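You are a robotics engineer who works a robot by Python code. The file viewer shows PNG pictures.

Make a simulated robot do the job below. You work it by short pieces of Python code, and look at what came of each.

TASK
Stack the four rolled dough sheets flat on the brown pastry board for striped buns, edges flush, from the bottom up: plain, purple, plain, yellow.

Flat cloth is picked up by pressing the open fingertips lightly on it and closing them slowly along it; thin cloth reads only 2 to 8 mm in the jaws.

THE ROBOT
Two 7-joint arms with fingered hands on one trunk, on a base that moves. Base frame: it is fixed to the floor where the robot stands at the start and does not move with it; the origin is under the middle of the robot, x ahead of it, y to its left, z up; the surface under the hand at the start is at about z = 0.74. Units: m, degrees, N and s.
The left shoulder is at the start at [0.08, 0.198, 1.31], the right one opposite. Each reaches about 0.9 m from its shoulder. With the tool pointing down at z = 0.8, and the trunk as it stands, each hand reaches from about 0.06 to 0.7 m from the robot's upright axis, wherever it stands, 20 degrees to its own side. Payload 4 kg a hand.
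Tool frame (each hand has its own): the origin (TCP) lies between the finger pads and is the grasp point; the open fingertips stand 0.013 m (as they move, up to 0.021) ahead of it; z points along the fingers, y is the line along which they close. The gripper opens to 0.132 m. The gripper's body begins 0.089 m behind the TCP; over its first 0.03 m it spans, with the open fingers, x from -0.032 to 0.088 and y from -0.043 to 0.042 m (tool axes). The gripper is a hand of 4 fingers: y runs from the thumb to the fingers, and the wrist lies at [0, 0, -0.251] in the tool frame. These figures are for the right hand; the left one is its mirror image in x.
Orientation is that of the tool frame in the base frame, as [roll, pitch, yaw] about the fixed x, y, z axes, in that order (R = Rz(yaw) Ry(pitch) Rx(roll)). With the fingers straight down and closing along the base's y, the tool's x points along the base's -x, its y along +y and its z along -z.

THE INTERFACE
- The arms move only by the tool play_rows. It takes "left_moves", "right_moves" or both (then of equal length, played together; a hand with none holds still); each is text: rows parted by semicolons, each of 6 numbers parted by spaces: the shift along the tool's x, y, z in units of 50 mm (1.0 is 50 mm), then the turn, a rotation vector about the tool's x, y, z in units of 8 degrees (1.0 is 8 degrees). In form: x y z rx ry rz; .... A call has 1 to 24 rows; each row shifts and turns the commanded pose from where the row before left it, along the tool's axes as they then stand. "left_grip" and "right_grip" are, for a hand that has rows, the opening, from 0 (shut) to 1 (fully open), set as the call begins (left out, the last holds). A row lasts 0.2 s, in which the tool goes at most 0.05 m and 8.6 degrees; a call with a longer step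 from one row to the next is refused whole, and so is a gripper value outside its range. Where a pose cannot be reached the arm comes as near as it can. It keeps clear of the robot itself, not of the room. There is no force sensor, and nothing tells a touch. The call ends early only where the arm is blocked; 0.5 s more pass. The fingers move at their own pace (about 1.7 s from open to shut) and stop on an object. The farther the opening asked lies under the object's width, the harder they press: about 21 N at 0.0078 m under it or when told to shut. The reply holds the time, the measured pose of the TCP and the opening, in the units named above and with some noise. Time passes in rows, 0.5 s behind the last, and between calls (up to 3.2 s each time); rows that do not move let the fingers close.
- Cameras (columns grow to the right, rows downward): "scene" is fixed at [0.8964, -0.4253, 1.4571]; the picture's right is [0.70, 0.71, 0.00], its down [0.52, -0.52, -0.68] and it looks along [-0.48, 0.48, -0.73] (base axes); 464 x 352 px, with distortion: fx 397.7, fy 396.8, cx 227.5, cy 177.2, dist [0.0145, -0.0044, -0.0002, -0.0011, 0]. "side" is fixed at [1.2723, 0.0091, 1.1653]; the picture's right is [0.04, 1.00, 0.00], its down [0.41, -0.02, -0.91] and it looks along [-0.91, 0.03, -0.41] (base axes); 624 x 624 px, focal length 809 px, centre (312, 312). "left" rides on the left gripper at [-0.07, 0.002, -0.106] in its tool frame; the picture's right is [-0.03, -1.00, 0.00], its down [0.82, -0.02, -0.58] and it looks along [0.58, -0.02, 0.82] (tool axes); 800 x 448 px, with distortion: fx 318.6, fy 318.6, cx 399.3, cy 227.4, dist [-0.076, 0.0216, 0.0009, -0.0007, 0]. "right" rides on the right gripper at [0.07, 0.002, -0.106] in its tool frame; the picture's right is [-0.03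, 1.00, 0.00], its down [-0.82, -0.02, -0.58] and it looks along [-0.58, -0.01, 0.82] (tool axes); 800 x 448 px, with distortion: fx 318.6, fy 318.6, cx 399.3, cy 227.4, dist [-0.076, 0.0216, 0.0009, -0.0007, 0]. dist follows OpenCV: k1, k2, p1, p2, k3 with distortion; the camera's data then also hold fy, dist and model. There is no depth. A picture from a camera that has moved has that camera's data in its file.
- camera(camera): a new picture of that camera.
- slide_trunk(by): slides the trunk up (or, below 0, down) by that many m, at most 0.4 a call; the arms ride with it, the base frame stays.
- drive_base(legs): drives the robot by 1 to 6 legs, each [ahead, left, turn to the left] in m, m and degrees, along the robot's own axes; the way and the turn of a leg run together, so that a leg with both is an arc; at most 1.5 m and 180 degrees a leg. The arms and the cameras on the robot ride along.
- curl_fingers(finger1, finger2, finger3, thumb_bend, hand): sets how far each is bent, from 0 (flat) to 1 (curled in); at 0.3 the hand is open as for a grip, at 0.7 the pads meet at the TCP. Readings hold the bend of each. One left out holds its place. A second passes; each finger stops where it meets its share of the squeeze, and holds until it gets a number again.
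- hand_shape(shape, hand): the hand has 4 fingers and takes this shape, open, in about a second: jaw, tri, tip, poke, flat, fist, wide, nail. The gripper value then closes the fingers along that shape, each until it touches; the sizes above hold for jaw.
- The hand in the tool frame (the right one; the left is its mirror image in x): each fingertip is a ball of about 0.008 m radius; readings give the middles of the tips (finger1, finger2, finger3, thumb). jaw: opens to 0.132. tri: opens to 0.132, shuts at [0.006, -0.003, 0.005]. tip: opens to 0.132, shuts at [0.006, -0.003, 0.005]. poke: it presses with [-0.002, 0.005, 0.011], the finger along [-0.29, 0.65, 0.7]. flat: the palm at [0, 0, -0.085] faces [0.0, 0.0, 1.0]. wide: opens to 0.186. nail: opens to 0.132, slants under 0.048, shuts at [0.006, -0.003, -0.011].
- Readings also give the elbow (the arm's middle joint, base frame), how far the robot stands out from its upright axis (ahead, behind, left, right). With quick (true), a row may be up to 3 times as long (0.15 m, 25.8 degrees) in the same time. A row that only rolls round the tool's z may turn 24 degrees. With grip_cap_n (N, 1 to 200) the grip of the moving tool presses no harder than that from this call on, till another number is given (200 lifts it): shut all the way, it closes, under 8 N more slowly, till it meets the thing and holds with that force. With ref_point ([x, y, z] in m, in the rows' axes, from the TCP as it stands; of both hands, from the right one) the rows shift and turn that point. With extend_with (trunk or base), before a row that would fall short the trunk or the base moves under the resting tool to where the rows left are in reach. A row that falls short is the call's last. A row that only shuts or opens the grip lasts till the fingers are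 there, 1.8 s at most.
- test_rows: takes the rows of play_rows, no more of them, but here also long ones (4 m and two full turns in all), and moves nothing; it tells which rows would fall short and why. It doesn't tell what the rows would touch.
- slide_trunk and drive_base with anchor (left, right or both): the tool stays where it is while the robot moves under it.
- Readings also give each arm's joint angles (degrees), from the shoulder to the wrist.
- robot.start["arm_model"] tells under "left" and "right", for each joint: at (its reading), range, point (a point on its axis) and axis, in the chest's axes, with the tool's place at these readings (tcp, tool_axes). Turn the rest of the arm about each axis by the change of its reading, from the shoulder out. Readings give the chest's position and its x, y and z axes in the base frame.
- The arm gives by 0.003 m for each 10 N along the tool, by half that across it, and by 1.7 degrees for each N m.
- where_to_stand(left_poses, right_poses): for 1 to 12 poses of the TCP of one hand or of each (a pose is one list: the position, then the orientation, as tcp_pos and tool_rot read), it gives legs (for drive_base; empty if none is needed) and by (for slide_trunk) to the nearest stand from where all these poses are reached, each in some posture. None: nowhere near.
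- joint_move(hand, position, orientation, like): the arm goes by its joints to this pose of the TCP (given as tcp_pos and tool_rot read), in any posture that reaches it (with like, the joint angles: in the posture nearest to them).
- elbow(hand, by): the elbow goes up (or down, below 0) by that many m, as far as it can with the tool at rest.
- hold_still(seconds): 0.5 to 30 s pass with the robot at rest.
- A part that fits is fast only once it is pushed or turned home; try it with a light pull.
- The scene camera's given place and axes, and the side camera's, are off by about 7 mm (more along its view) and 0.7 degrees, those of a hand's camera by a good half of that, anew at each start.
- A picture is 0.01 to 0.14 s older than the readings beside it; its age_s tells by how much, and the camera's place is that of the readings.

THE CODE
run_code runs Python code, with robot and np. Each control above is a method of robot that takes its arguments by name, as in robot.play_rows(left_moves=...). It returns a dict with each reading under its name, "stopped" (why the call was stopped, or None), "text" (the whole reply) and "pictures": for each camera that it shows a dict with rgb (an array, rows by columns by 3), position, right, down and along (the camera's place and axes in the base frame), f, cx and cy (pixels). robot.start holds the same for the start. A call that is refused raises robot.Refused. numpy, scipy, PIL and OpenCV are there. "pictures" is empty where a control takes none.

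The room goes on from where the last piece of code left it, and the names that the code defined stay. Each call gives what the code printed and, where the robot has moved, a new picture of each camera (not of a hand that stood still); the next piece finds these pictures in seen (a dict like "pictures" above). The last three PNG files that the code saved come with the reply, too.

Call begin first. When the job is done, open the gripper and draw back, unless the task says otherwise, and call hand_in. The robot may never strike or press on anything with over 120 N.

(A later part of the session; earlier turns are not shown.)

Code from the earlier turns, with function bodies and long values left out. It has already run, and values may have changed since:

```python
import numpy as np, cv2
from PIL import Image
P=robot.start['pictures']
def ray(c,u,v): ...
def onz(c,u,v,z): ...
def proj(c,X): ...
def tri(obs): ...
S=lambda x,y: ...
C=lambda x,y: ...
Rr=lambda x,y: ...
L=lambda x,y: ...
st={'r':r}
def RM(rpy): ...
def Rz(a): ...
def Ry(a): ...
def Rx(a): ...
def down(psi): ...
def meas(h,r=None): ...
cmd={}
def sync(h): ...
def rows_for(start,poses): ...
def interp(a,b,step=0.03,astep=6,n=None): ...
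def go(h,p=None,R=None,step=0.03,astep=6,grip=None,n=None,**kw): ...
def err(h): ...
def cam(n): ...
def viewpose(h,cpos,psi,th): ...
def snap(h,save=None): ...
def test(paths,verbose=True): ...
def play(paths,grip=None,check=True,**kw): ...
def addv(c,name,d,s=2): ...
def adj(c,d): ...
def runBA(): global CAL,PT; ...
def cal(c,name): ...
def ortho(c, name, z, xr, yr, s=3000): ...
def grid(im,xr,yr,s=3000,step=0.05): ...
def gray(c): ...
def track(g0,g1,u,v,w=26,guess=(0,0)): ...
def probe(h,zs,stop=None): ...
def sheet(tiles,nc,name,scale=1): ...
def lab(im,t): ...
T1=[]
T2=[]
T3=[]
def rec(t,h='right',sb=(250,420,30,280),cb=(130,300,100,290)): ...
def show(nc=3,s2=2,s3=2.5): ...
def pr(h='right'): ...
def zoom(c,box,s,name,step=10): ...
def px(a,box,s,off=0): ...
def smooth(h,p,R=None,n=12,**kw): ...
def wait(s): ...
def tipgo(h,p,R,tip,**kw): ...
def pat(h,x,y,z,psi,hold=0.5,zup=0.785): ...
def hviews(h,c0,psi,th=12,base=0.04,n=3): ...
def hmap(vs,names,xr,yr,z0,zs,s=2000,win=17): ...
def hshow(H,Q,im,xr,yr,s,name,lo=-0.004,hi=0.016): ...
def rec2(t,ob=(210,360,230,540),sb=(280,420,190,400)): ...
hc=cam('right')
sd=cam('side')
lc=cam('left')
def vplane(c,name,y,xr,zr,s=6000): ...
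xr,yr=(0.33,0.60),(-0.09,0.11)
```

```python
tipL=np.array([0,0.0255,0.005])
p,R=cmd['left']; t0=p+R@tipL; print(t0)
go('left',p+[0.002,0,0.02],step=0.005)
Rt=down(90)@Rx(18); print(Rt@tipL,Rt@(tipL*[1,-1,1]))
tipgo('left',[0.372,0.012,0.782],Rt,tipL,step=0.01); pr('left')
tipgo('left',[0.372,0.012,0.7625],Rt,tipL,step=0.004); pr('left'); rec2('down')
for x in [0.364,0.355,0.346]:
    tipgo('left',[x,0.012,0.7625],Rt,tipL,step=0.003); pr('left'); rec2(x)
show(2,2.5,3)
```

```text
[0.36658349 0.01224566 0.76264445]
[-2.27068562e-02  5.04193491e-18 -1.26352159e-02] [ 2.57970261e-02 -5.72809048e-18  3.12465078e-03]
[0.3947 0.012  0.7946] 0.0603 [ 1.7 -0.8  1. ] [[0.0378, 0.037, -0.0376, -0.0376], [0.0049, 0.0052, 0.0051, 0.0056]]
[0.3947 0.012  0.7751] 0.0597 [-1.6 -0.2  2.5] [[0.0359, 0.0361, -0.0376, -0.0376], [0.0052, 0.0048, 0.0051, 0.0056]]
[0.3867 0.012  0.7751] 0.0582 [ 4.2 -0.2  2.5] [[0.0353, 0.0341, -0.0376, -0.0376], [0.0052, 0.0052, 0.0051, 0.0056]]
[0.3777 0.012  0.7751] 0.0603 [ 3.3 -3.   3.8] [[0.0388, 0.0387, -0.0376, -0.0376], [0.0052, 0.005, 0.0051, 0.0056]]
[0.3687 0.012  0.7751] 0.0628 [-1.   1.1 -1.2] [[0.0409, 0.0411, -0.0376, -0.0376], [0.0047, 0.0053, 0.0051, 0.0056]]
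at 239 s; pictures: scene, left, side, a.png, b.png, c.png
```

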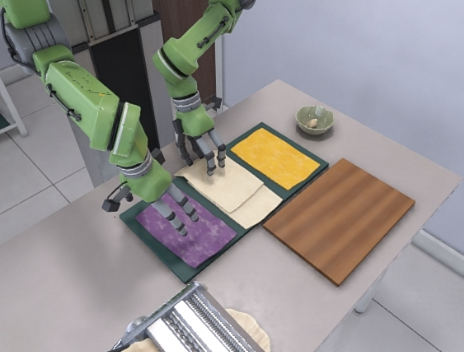

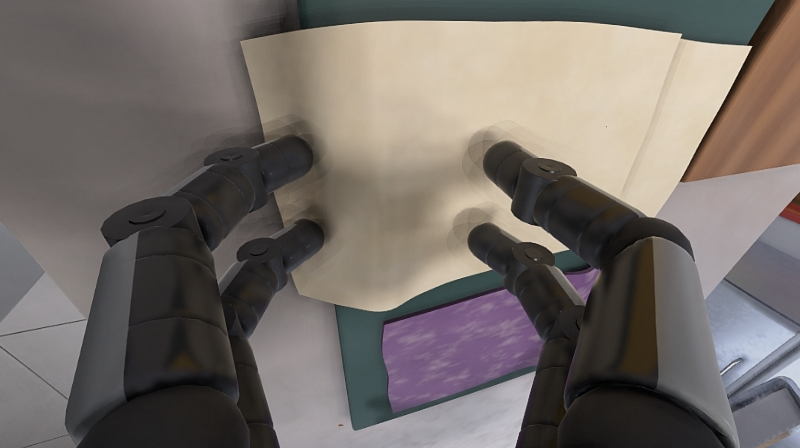

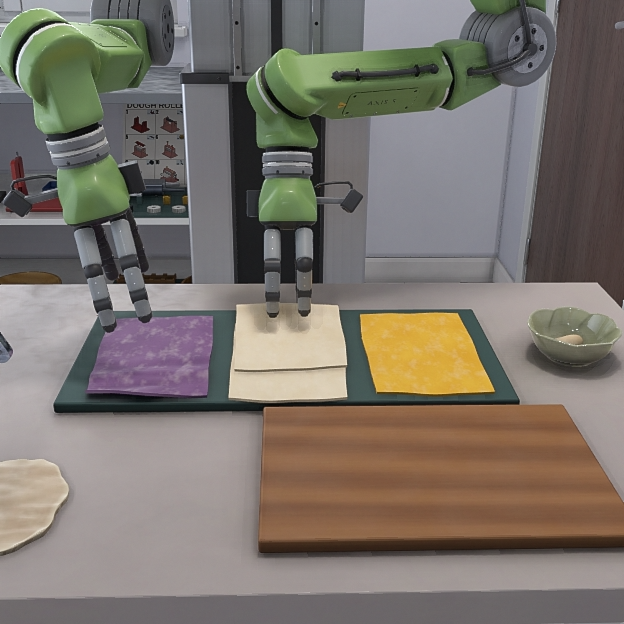

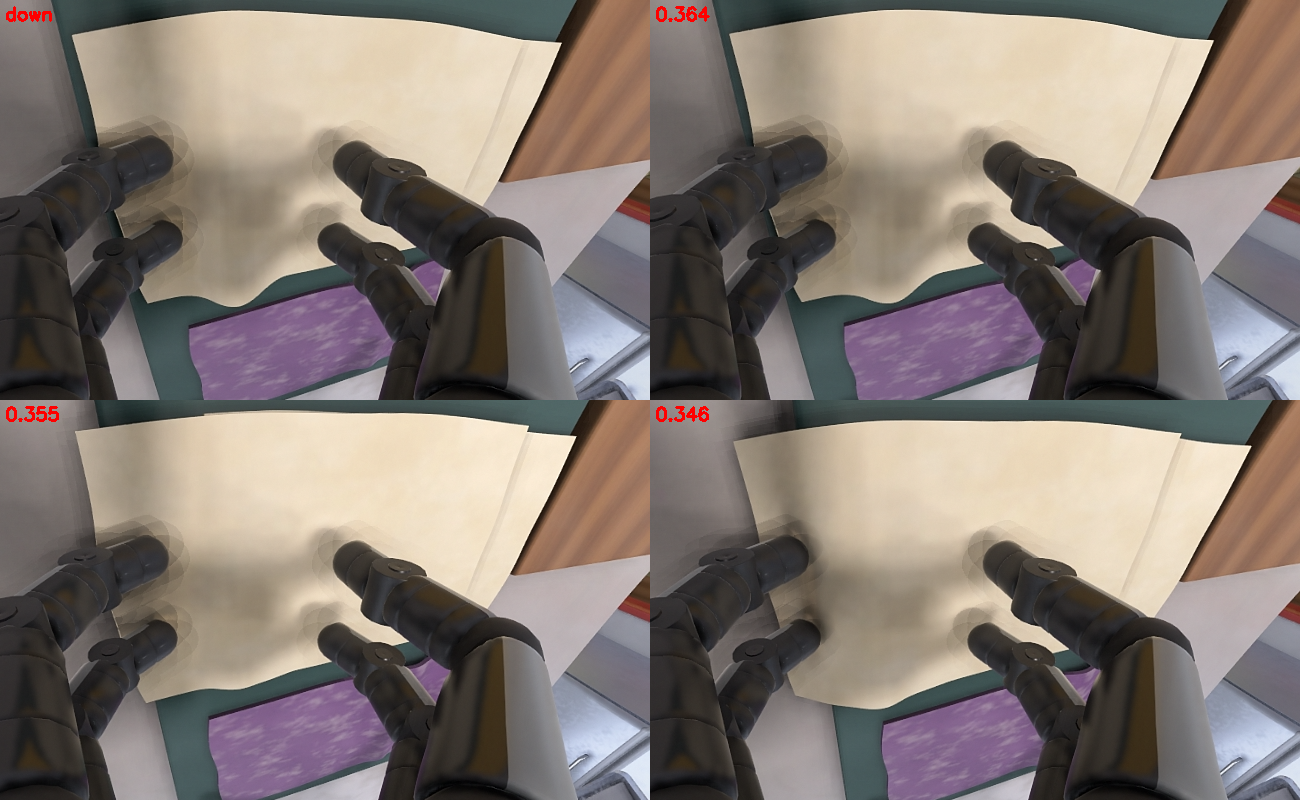

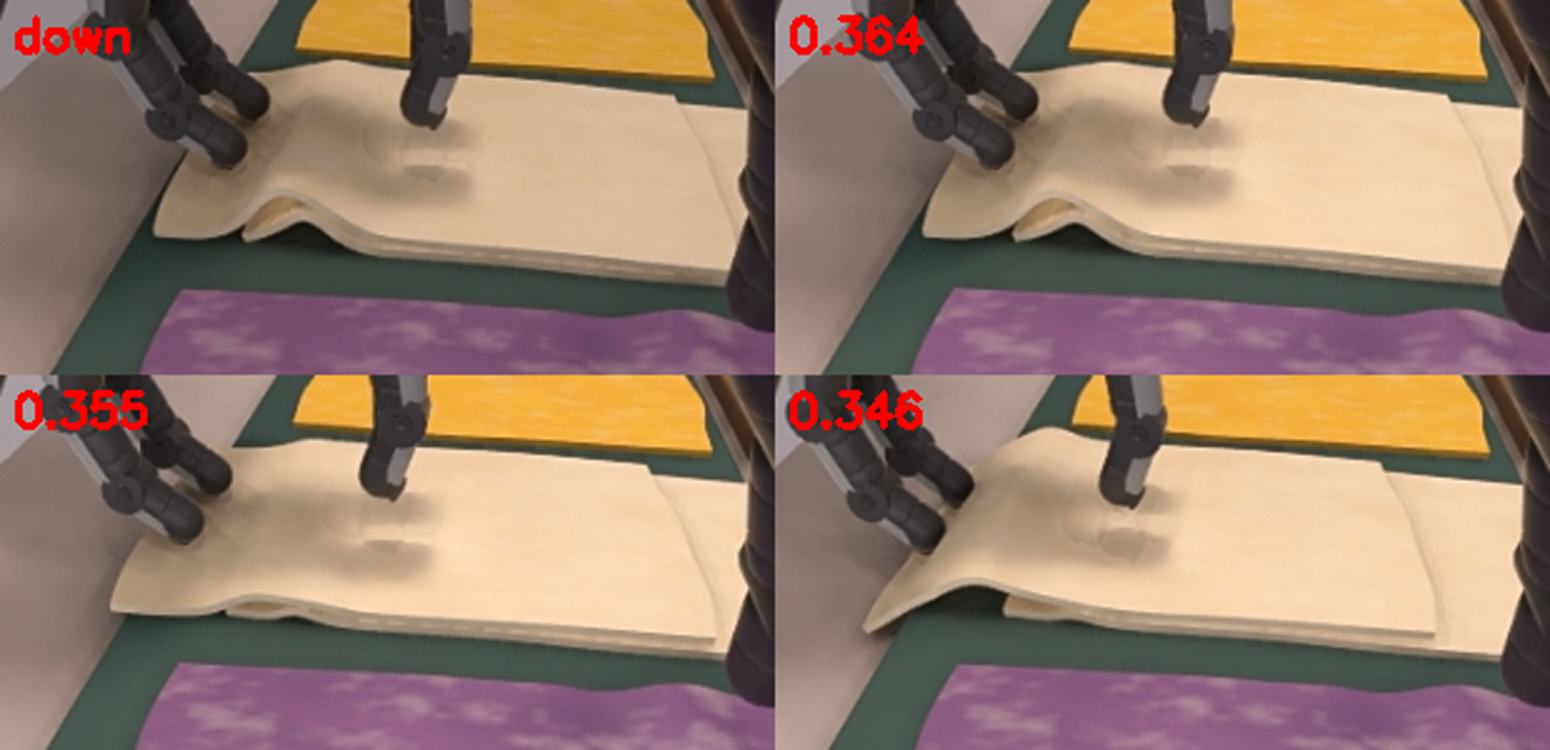

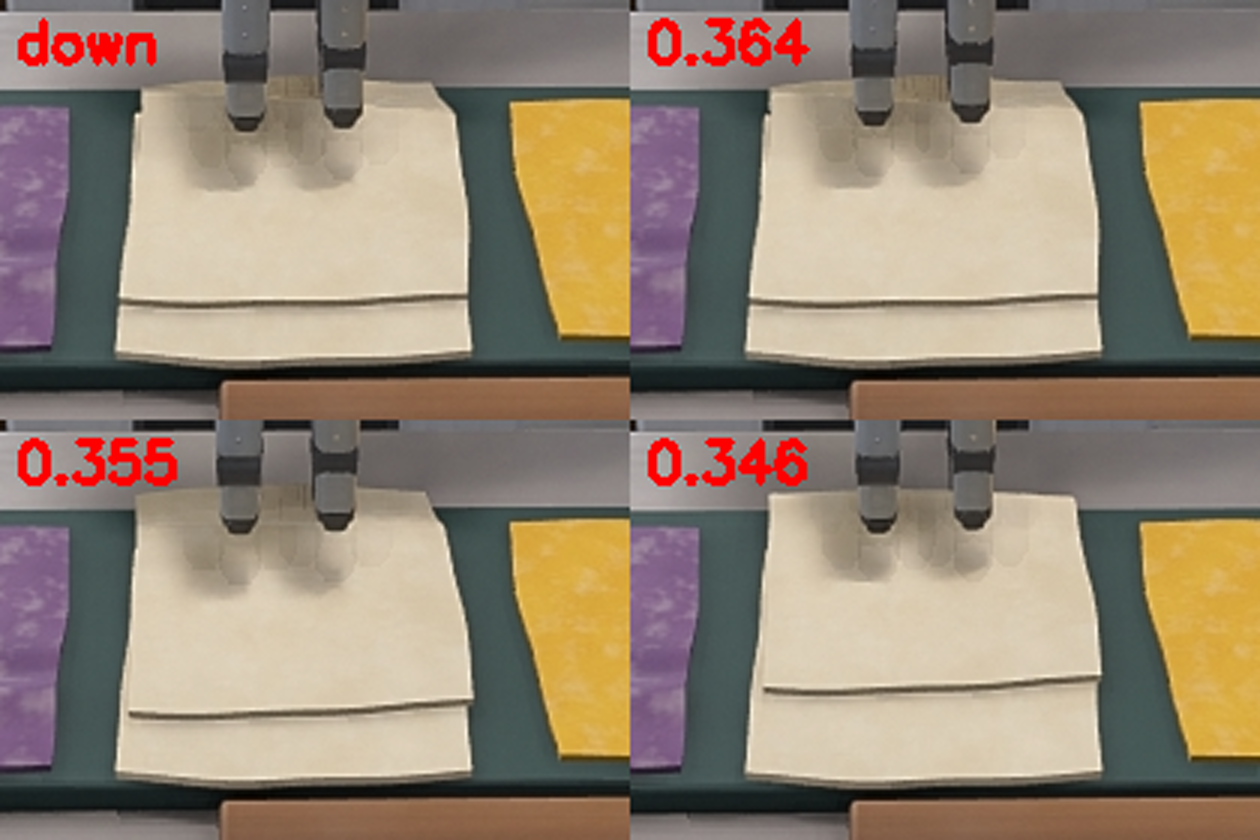

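```python
go('left',cmd['left'][0]+[0,0,0.035],step=0.006); wait(0.5); pr('left')
hc=cam('right'); lc=cam('left')
Image.fromarray(vplane(hc,'right',-0.05,(0.29,0.55),(0.73,0.81))).save('a.png')
xr,yr=(0.29,0.60),(-0.09,0.11)
Image.fromarray(np.hstack([grid(ortho(hc,'right',0.757,xr,yr,3000),xr,yr,3000),grid(ortho(lc,'left',0.757,xr,yr,3000),xr,yr,3000)])).save('b.png')
```

```text
[0.3687 0.012  0.8101] 0.0608 [ 2.9  0.5 -1.2] [[0.038, 0.038, -0.0376, -0.0376], [0.0053, 0.0055, 0.0051, 0.0056]]
at 241 s; pictures: scene, left, side, a.png, b.png
```

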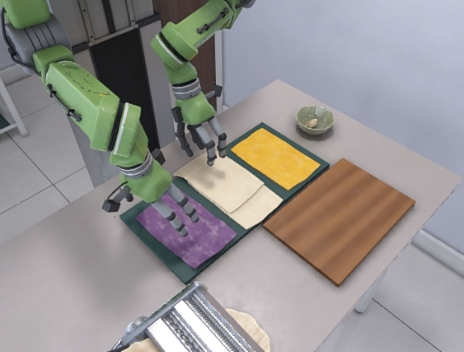

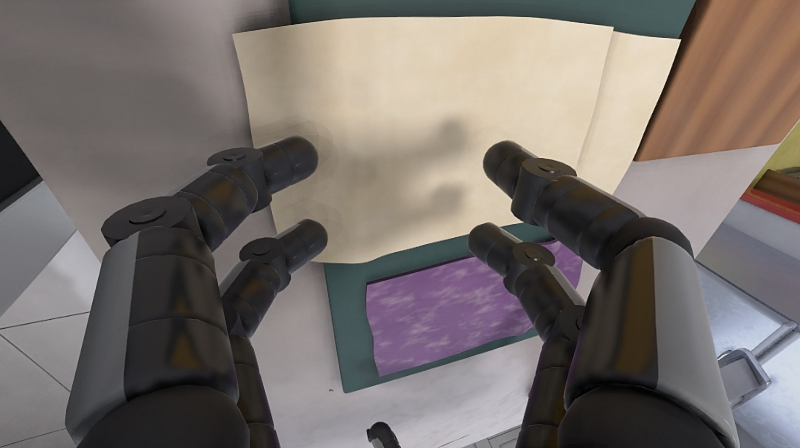

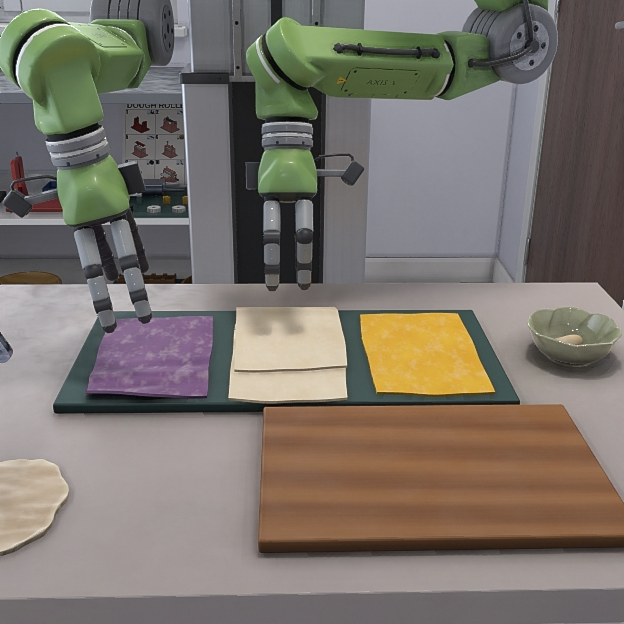

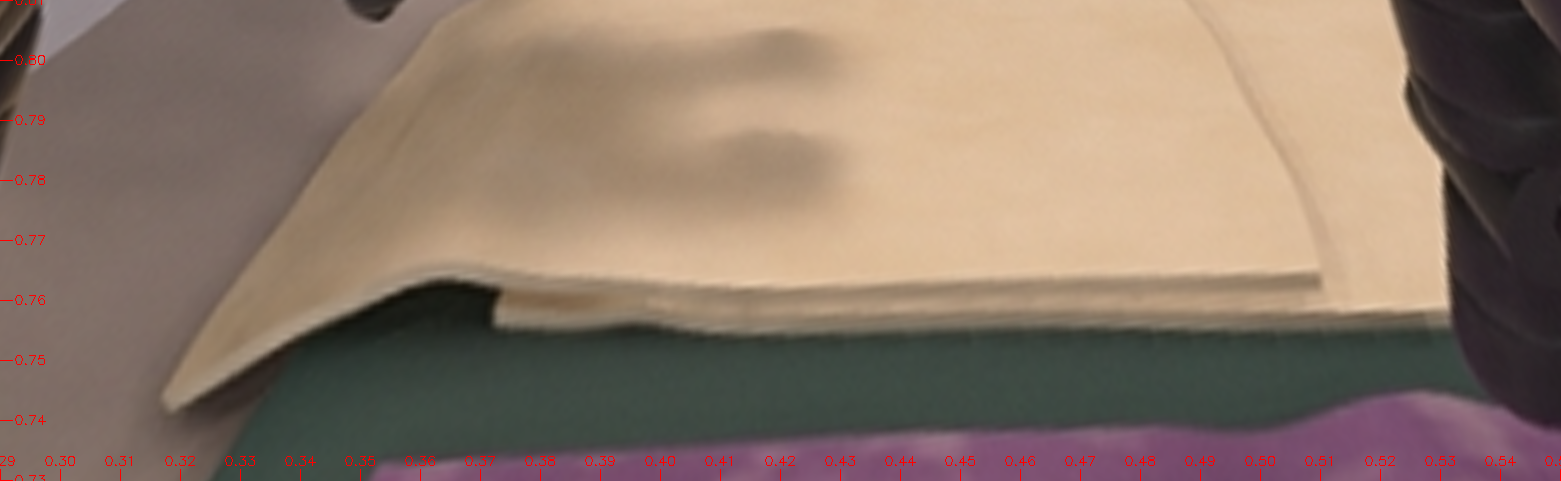

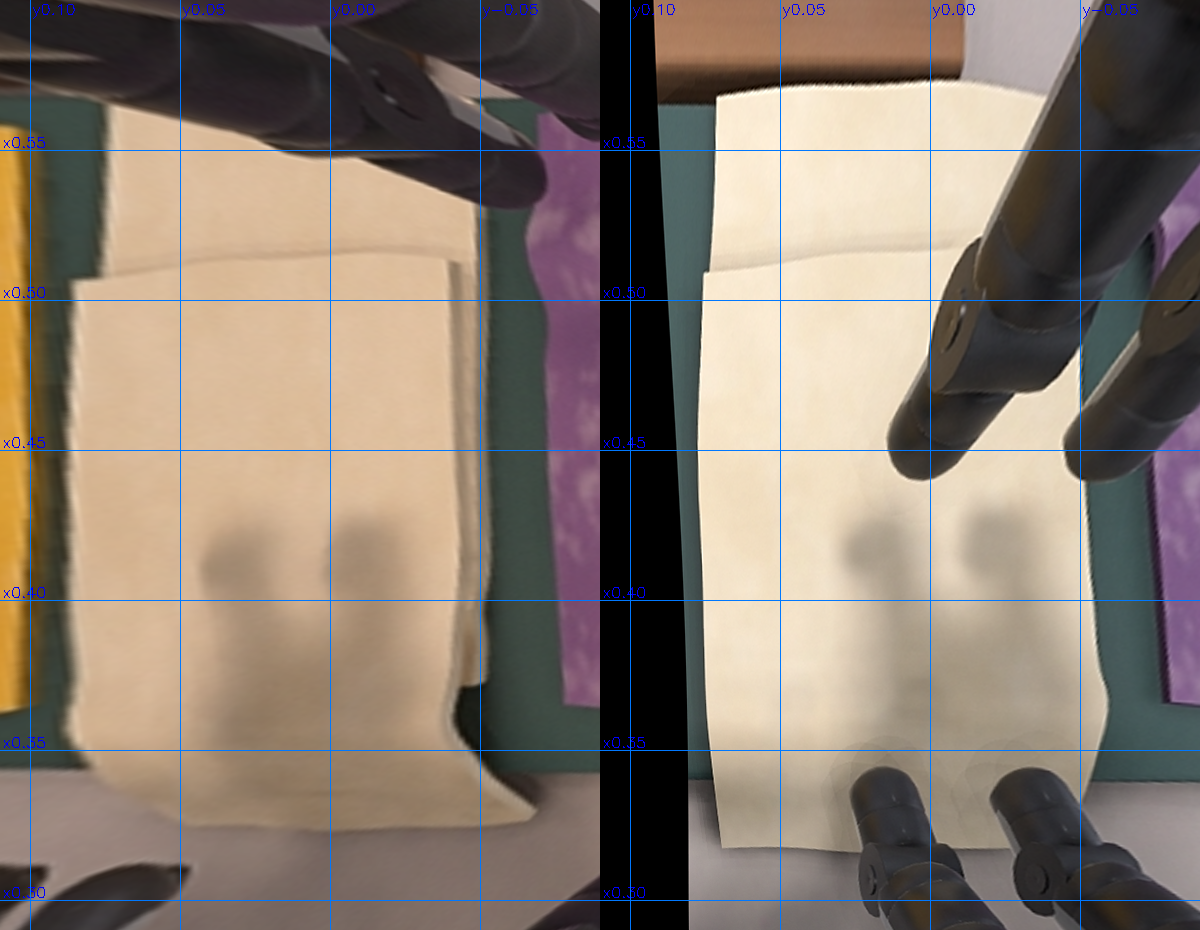

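```python
cs=cal(P['side'],'side')
for (u,v),x in [((55.3,411.3),0.5676),((55.3,403),0.5676),((157,573.3),0.8032),((157,562.5),0.8032)]:
    o,d=ray(cs,u,v); print(o+d*(x-o[0])/d[0])
tipI=np.array([0,-0.030,0.005]); tipO=np.array([0,0.030,0.005])
Rt=down(90.5)@Rx(10); print(Rt@tipI,Rt@tipO)
tipgo('left',[0.360,0.011,0.80],Rt,tipI,step=0.01,grip=0.335); wait(1); pr('left'); print(err('left'))
ob=(210,360,330,580)
tipgo('left',[0.360,0.011,0.775],Rt,tipI,step=0.006); pr('left'); rec2('a',ob)
tipgo('left',[0.360,0.011,0.7645],Rt,tipI,step=0.003); pr('left'); rec2('b',ob)
show(2,3,3)
```

```text
[ 0.5676     -0.22194706  0.74488271]
[ 0.5676     -0.22079873  0.75446947]
[ 0.8032     -0.08819099  0.74500982]
[ 0.8032     -0.08748302  0.75519703]
[0.03041132 0.0002654  0.00028541] [-0.0286749  -0.00025024 -0.01013348]
[0.3296 0.0107 0.7997] 0.0433 [-0.3  0.7 -0.7] [[0.0295, 0.0302, -0.0302, -0.0296], [0.0052, 0.0056, 0.0054, 0.0056]]
(array([-0.3,  0.7, -0.7]), array([ 0.3, -0.2, -0.2]))
[0.3296 0.0107 0.7747] 0.0433 [ 1.2  0.1 -1.4] [[0.0295, 0.0302, -0.0302, -0.0296], [0.0052, 0.0056, 0.0054, 0.0056]]
[0.3296 0.0107 0.7642] 0.0433 [ 1.1 -0.  -1.5] [[0.0295, 0.0302, -0.0302, -0.0296], [0.0052, 0.0056, 0.0054, 0.0056]]
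at 246 s; pictures: scene, left, side, a.png, b.png, c.png
```

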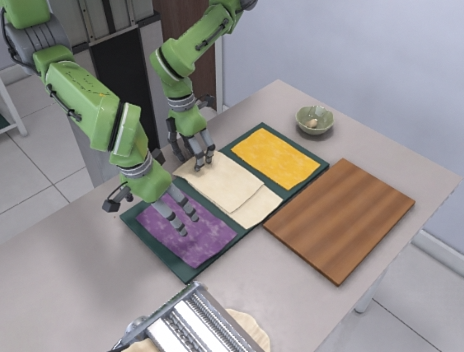

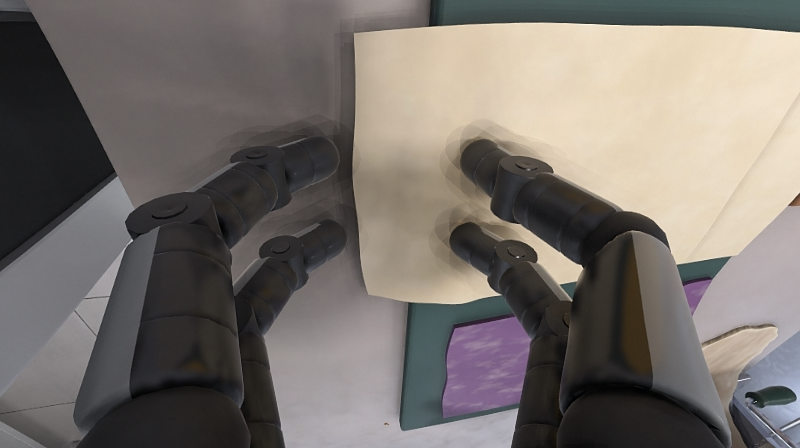

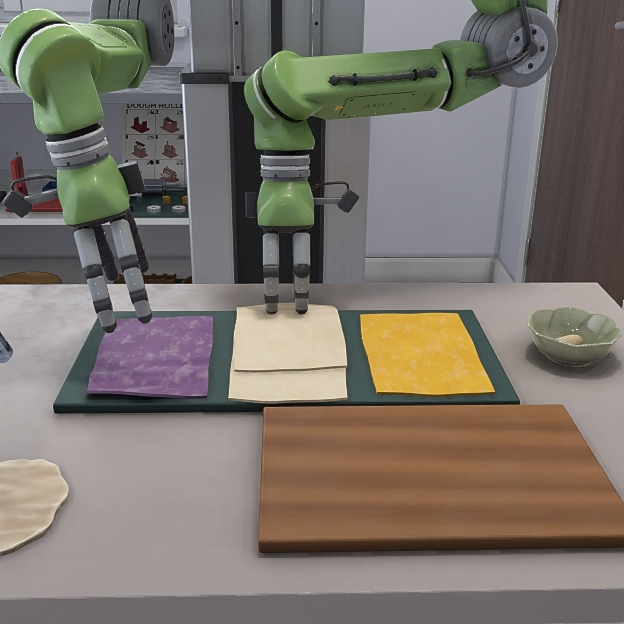

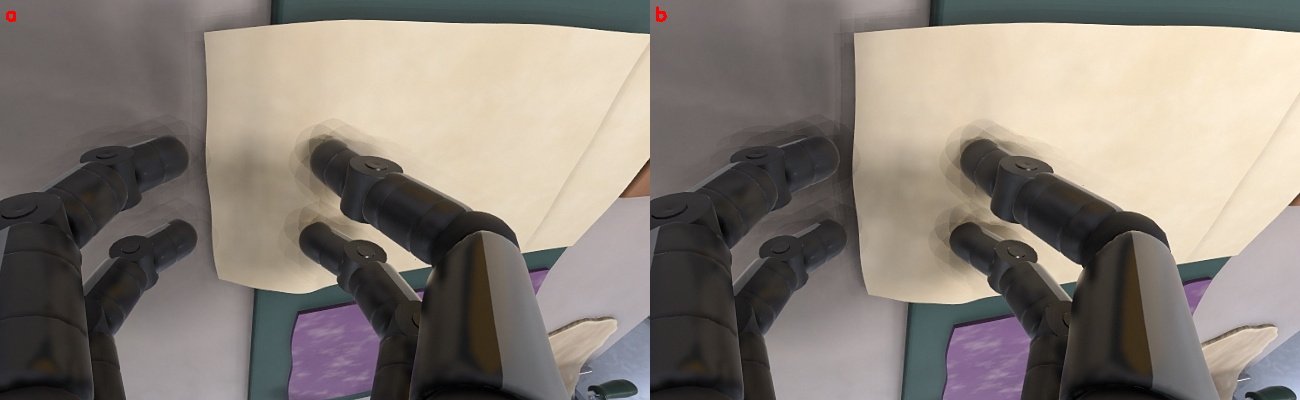

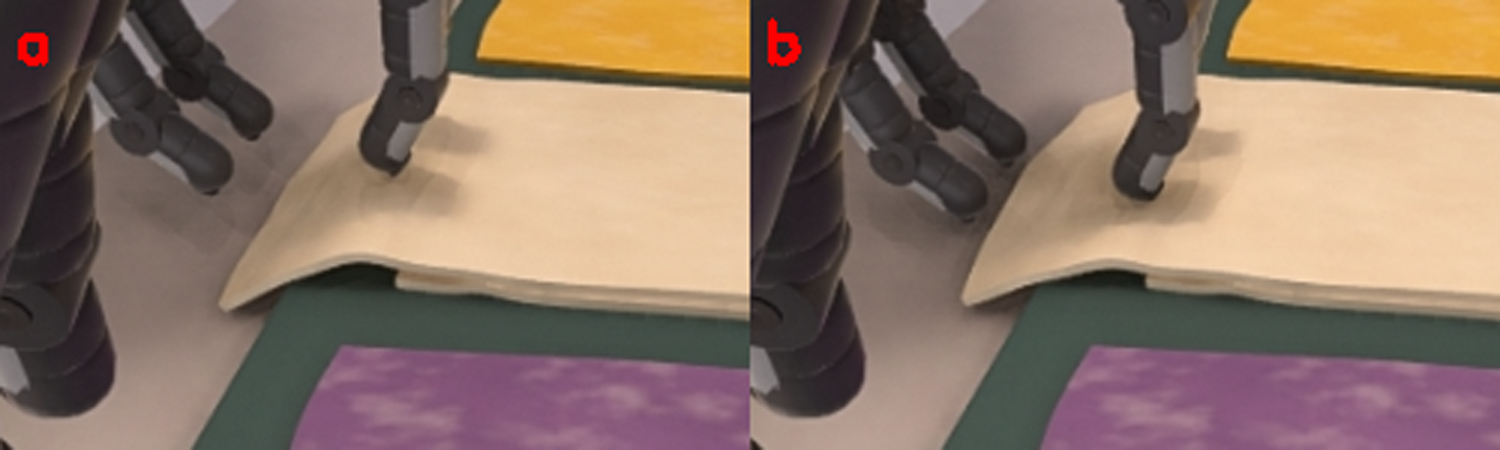

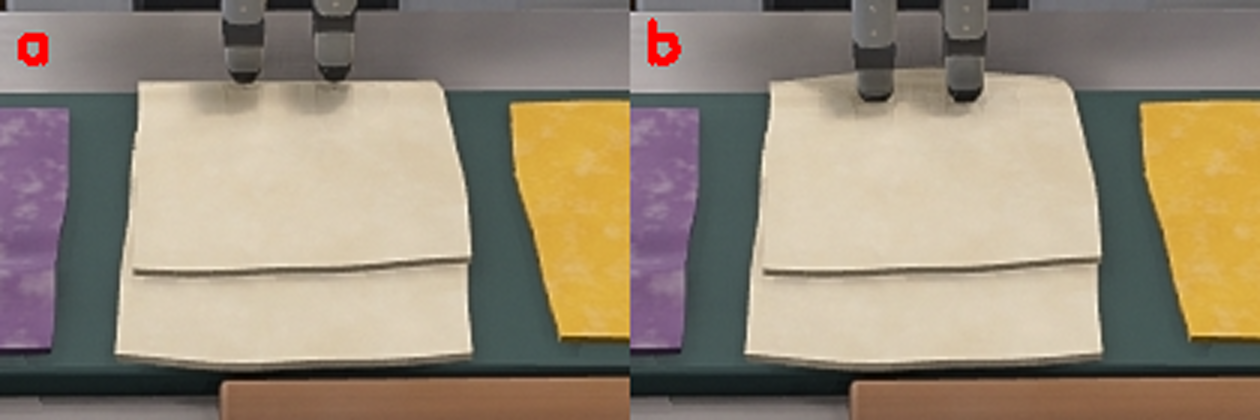

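```python
tipgo('left',[0.360,0.011,0.7628],Rt,tipI,step=0.002); pr('left')
hc=cam('right'); sd=cam('side'); lc=cam('left')
a=vplane(hc,'right',-0.007,(0.27,0.39),(0.725,0.80),8000); b=zoom(sd,(220,280,360,355),8,None)
Image.fromarray(np.hstack([a[:600],b[:600]])).save('a.png')
zoom(lc,(220,80,560,320),4,'b.png',20)
for v in [300,302,304,306]:
    o,d=ray(cal(sd,'side'),288,v); print(v,o+d*(0.313-o[0])/d[0])
```

```text
[0.3296 0.0107 0.7625] 0.0435 [ 1.  -0.   0.6] [[0.0295, 0.0302, -0.0302, -0.0296], [0.0052, 0.0056, 0.0054, 0.0056]]
300 [0.313      0.01409346 0.75563588]
302 [0.313      0.01408208 0.75281278]
304 [0.313      0.01407068 0.74998349]
306 [0.313      0.01405925 0.74714799]
at 246 s; pictures: scene, side, b.png
```

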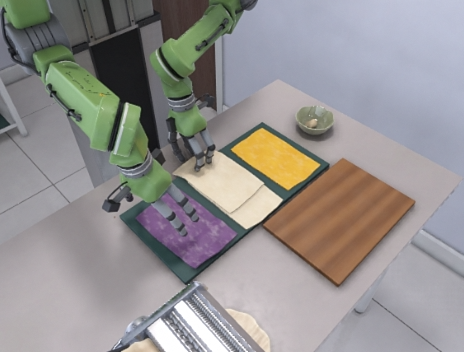

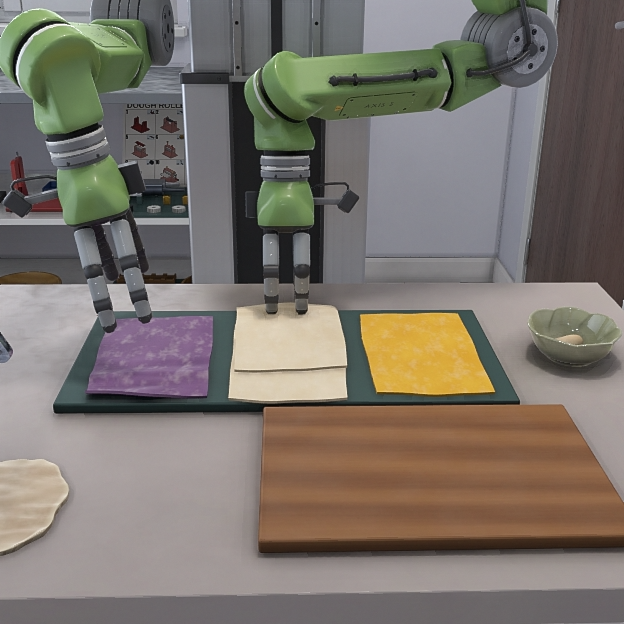

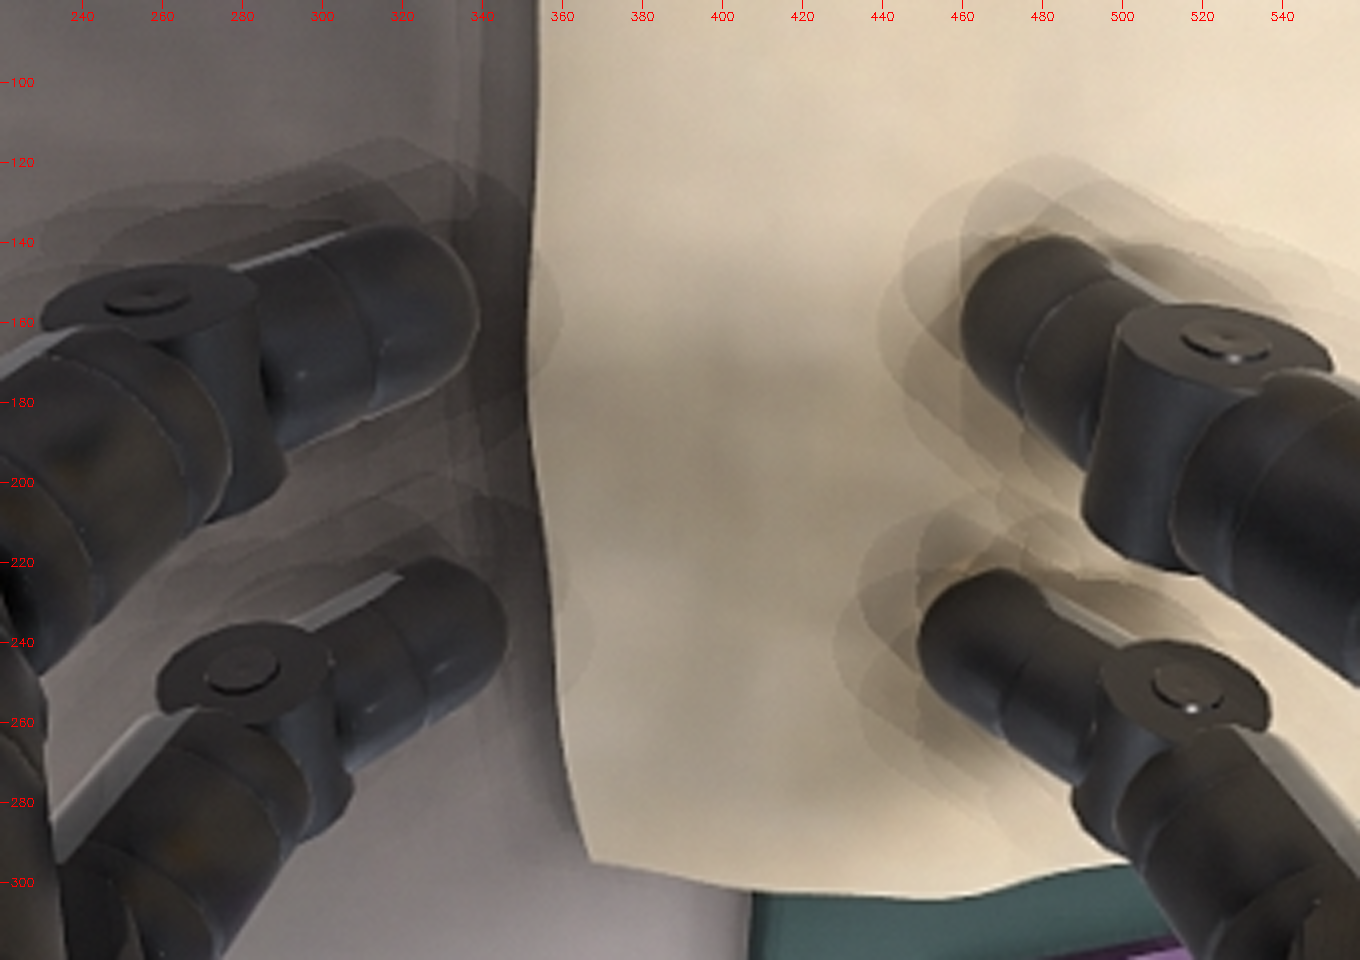

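```python
def rec3(t,y=-0.007,xr=(0.27,0.39)):
    T1.append(lab(cam('left')['rgb'][0:340,200:600],t)); T2.append(lab(vplane(cam('right'),'right',y,xr,(0.715,0.80),4500),t)); T3.append(lab(cam('side')['rgb'][270:340,210:370],t))
print(st['r']['left_bend'])
r=robot.curl_fingers(finger1=0.605,finger2=0.605,hand='left'); st['r']=r; pr('left'); print(r['left_bend']); rec3('curl')
for a in [4,-2]:
    Rt=down(90.5)@Rx(a); tipgo('left',[0.360,0.011,0.7632],Rt,tipI,n=4); pr('left'); rec3(a)
show(3,1,3)
```

```text
[0.57, 0.57, 0.57, 0.57]
[0.3296 0.0107 0.7625] 0.0389 [ 0.9 -0.   0.5] [[0.024, 0.0253, -0.0302, -0.0296], [0.0053, 0.0048, 0.0054, 0.0056]]
[0.6, 0.6, 0.57, 0.57]
[0.3297 0.0107 0.7661] 0.039 [1.7 0.7 0.1] [[0.024, 0.0253, -0.0302, -0.0301], [0.0053, 0.0048, 0.0054, 0.005]]
[0.3302 0.0107 0.7692] 0.0393 [ 2.9 -0.2  1.3] [[0.024, 0.0253, -0.0311, -0.0301], [0.0053, 0.0048, 0.0055, 0.005]]
at 249 s; pictures: scene, left, side, a.png, b.png, c.png
```

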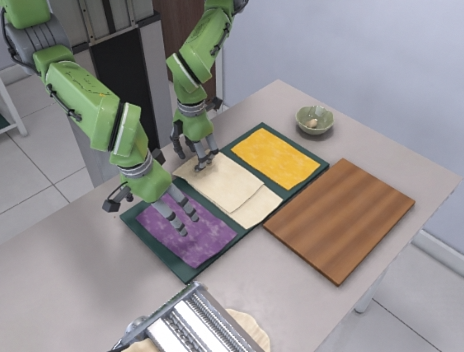

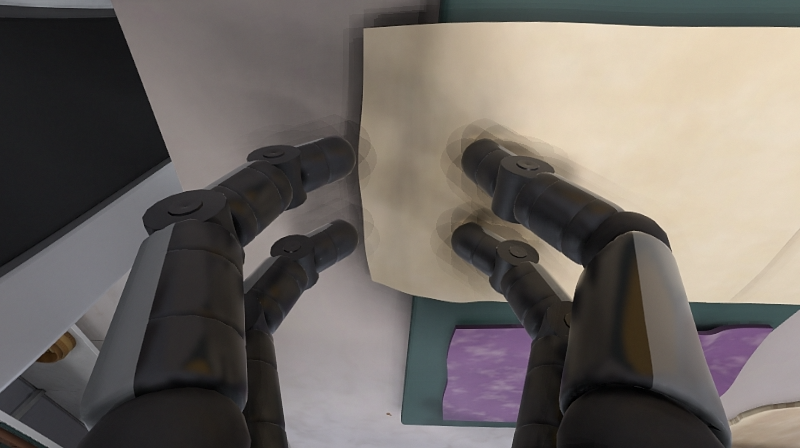

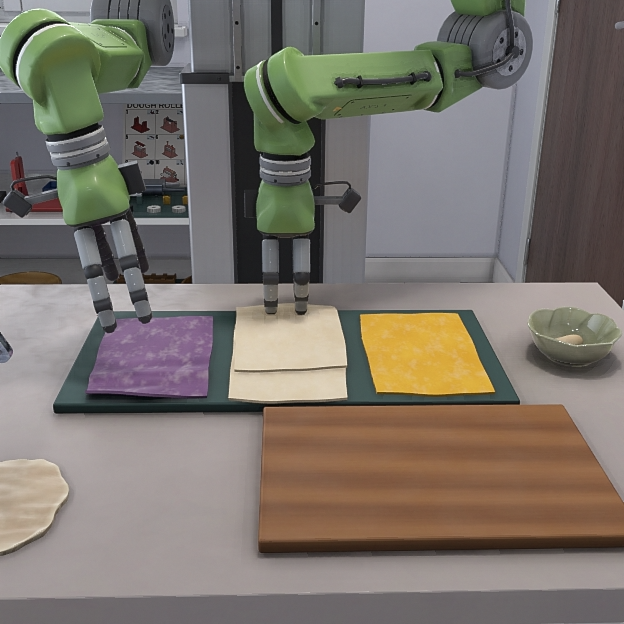

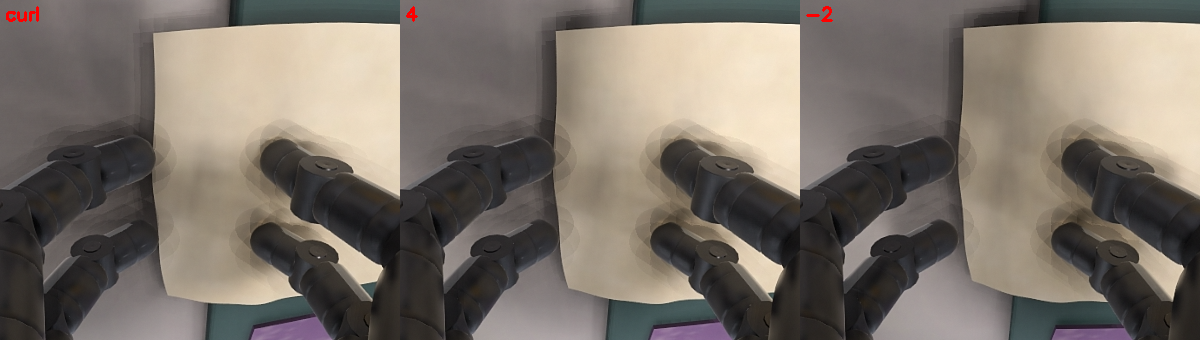

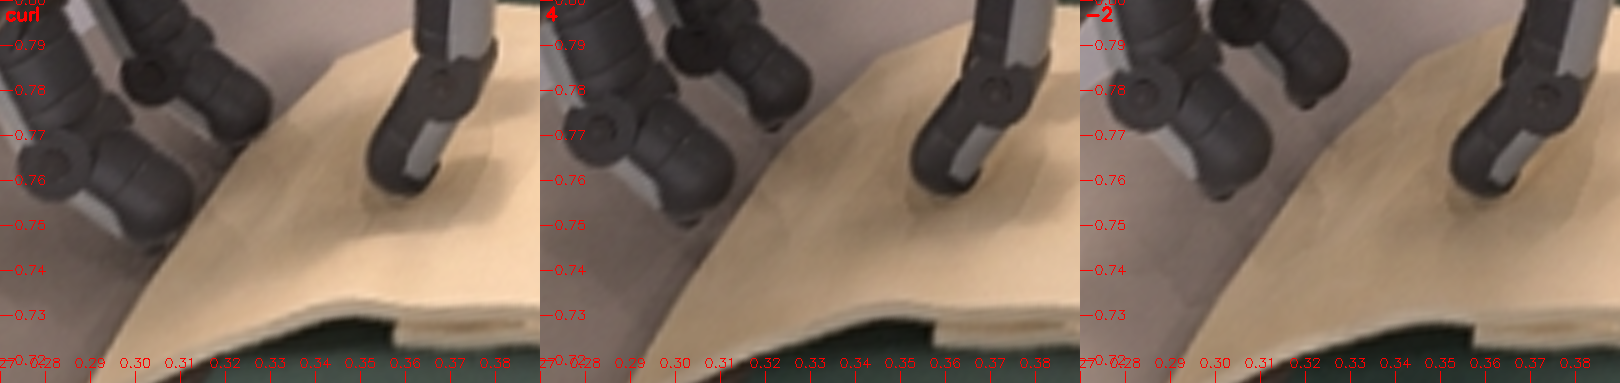

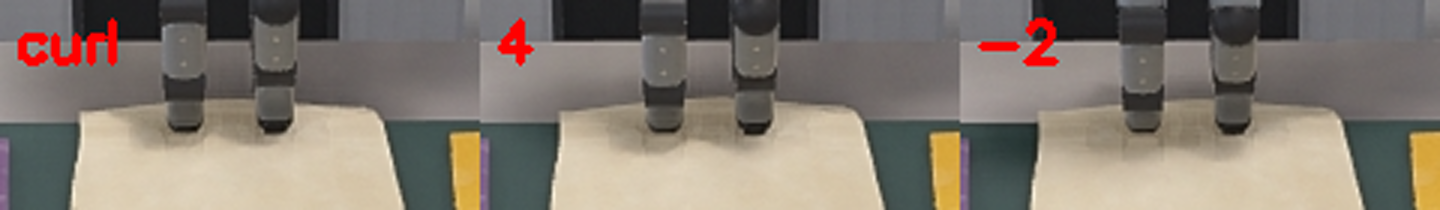

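```python
Rt=down(90.5)@Rx(11); tipgo('left',[0.360,0.011,0.763],Rt,tipI,n=5); pr('left')
r=robot.curl_fingers(finger1=0.628,finger2=0.632,hand='left'); st['r']=r; pr('left'); print(r['left_bend']); rec3('curl')
for a in [4,-3]:
    Rt=down(90.5)@Rx(a); tipgo('left',[0.360,0.011,0.7632],Rt,tipI,n=4); pr('left'); rec3(a)
show(3,1,3)
```

```text
[0.3296 0.0107 0.7622] 0.0386 [1.7 0.1 0.2] [[0.024, 0.0253, -0.0305, -0.0288], [0.0053, 0.0048, 0.0053, 0.0055]]
[0.3296 0.0107 0.7622] 0.0356 [1.8 0.1 0.2] [[0.0206, 0.0206, -0.0305, -0.0288], [0.0052, 0.0046, 0.0053, 0.0055]]
[0.62, 0.63, 0.57, 0.57]
[0.3297 0.0107 0.7661] 0.0361 [ 1.3 -0.6  0.3] [[0.0206, 0.0206, -0.031, -0.0302], [0.0052, 0.0046, 0.0055, 0.0046]]
[0.3303 0.0107 0.7698] 0.0366 [ 2.2 -1.8  0.1] [[0.0206, 0.0206, -0.031, -0.0302], [0.0052, 0.0046, 0.0055, 0.0046]]
at 254 s; pictures: scene, side, a.png, b.png, c.png
```

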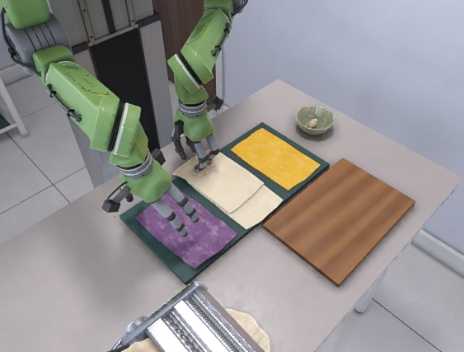

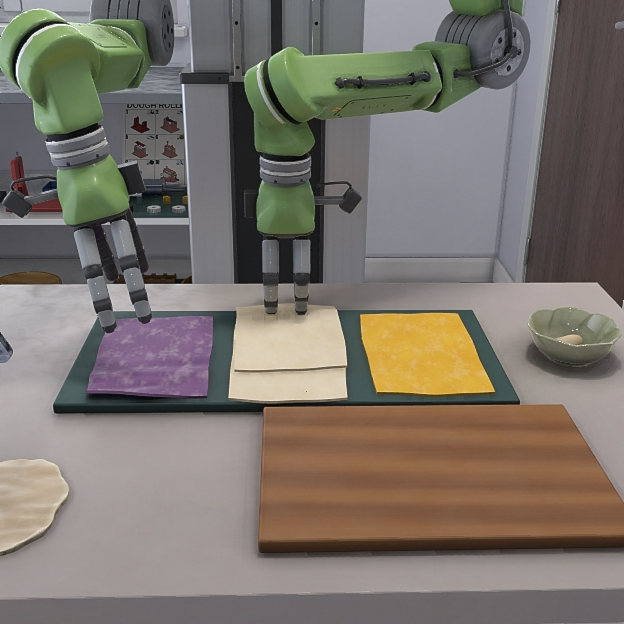

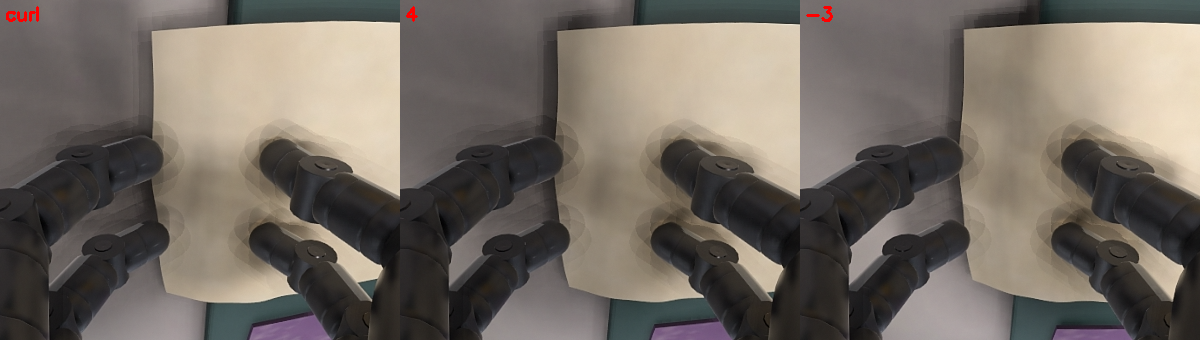

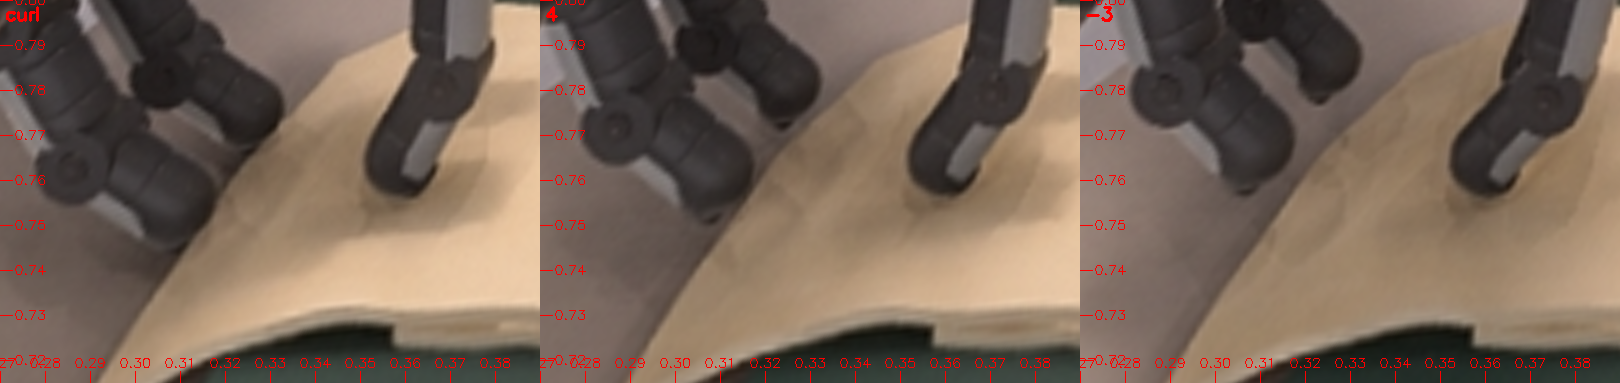

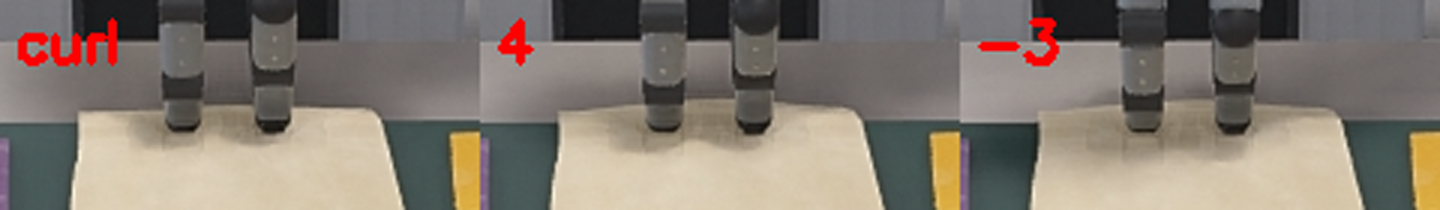

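```python
go('left',cmd['left'][0]+[0,0,0.02],step=0.005)
Rt=down(90.5)@Rx(-12)
tipgo('left',[0.346,0.011,0.782],Rt,tipI,step=0.005,grip=0.335); wait(0.5); pr('left')
tipgo('left',[0.346,0.011,0.7632],Rt,tipI,step=0.004); pr('left'); rec3('down',-0.05,(0.30,0.42))
for x in [0.356,0.367]:
    tipgo('left',[x,0.011,0.7632],Rt,tipI,step=0.003); pr('left'); rec3(x,-0.05,(0.30,0.42))
show(3,1,3)
```

```text
[0.3177 0.0108 0.7931] 0.0438 [ 1.2  0.2 -2. ] [[0.0297, 0.0299, -0.0294, -0.0302], [0.0045, 0.0053, 0.0056, 0.0046]]
[0.3177 0.0108 0.7743] 0.0438 [ 1.6 -2.  -0.2] [[0.0297, 0.0299, -0.0294, -0.0305], [0.0045, 0.0053, 0.0056, 0.0044]]
[0.3277 0.0108 0.7743] 0.0431 [-0.5 -0.8  0.1] [[0.0297, 0.0299, -0.0293, -0.0305], [0.0045, 0.0053, 0.0046, 0.0044]]
[0.3387 0.0108 0.7743] 0.0424 [ 0.5 -0.1 -0.9] [[0.0297, 0.0299, -0.0296, -0.0289], [0.0045, 0.0053, 0.0046, 0.0045]]
at 261 s; pictures: scene, left, side, a.png, b.png, c.png
```

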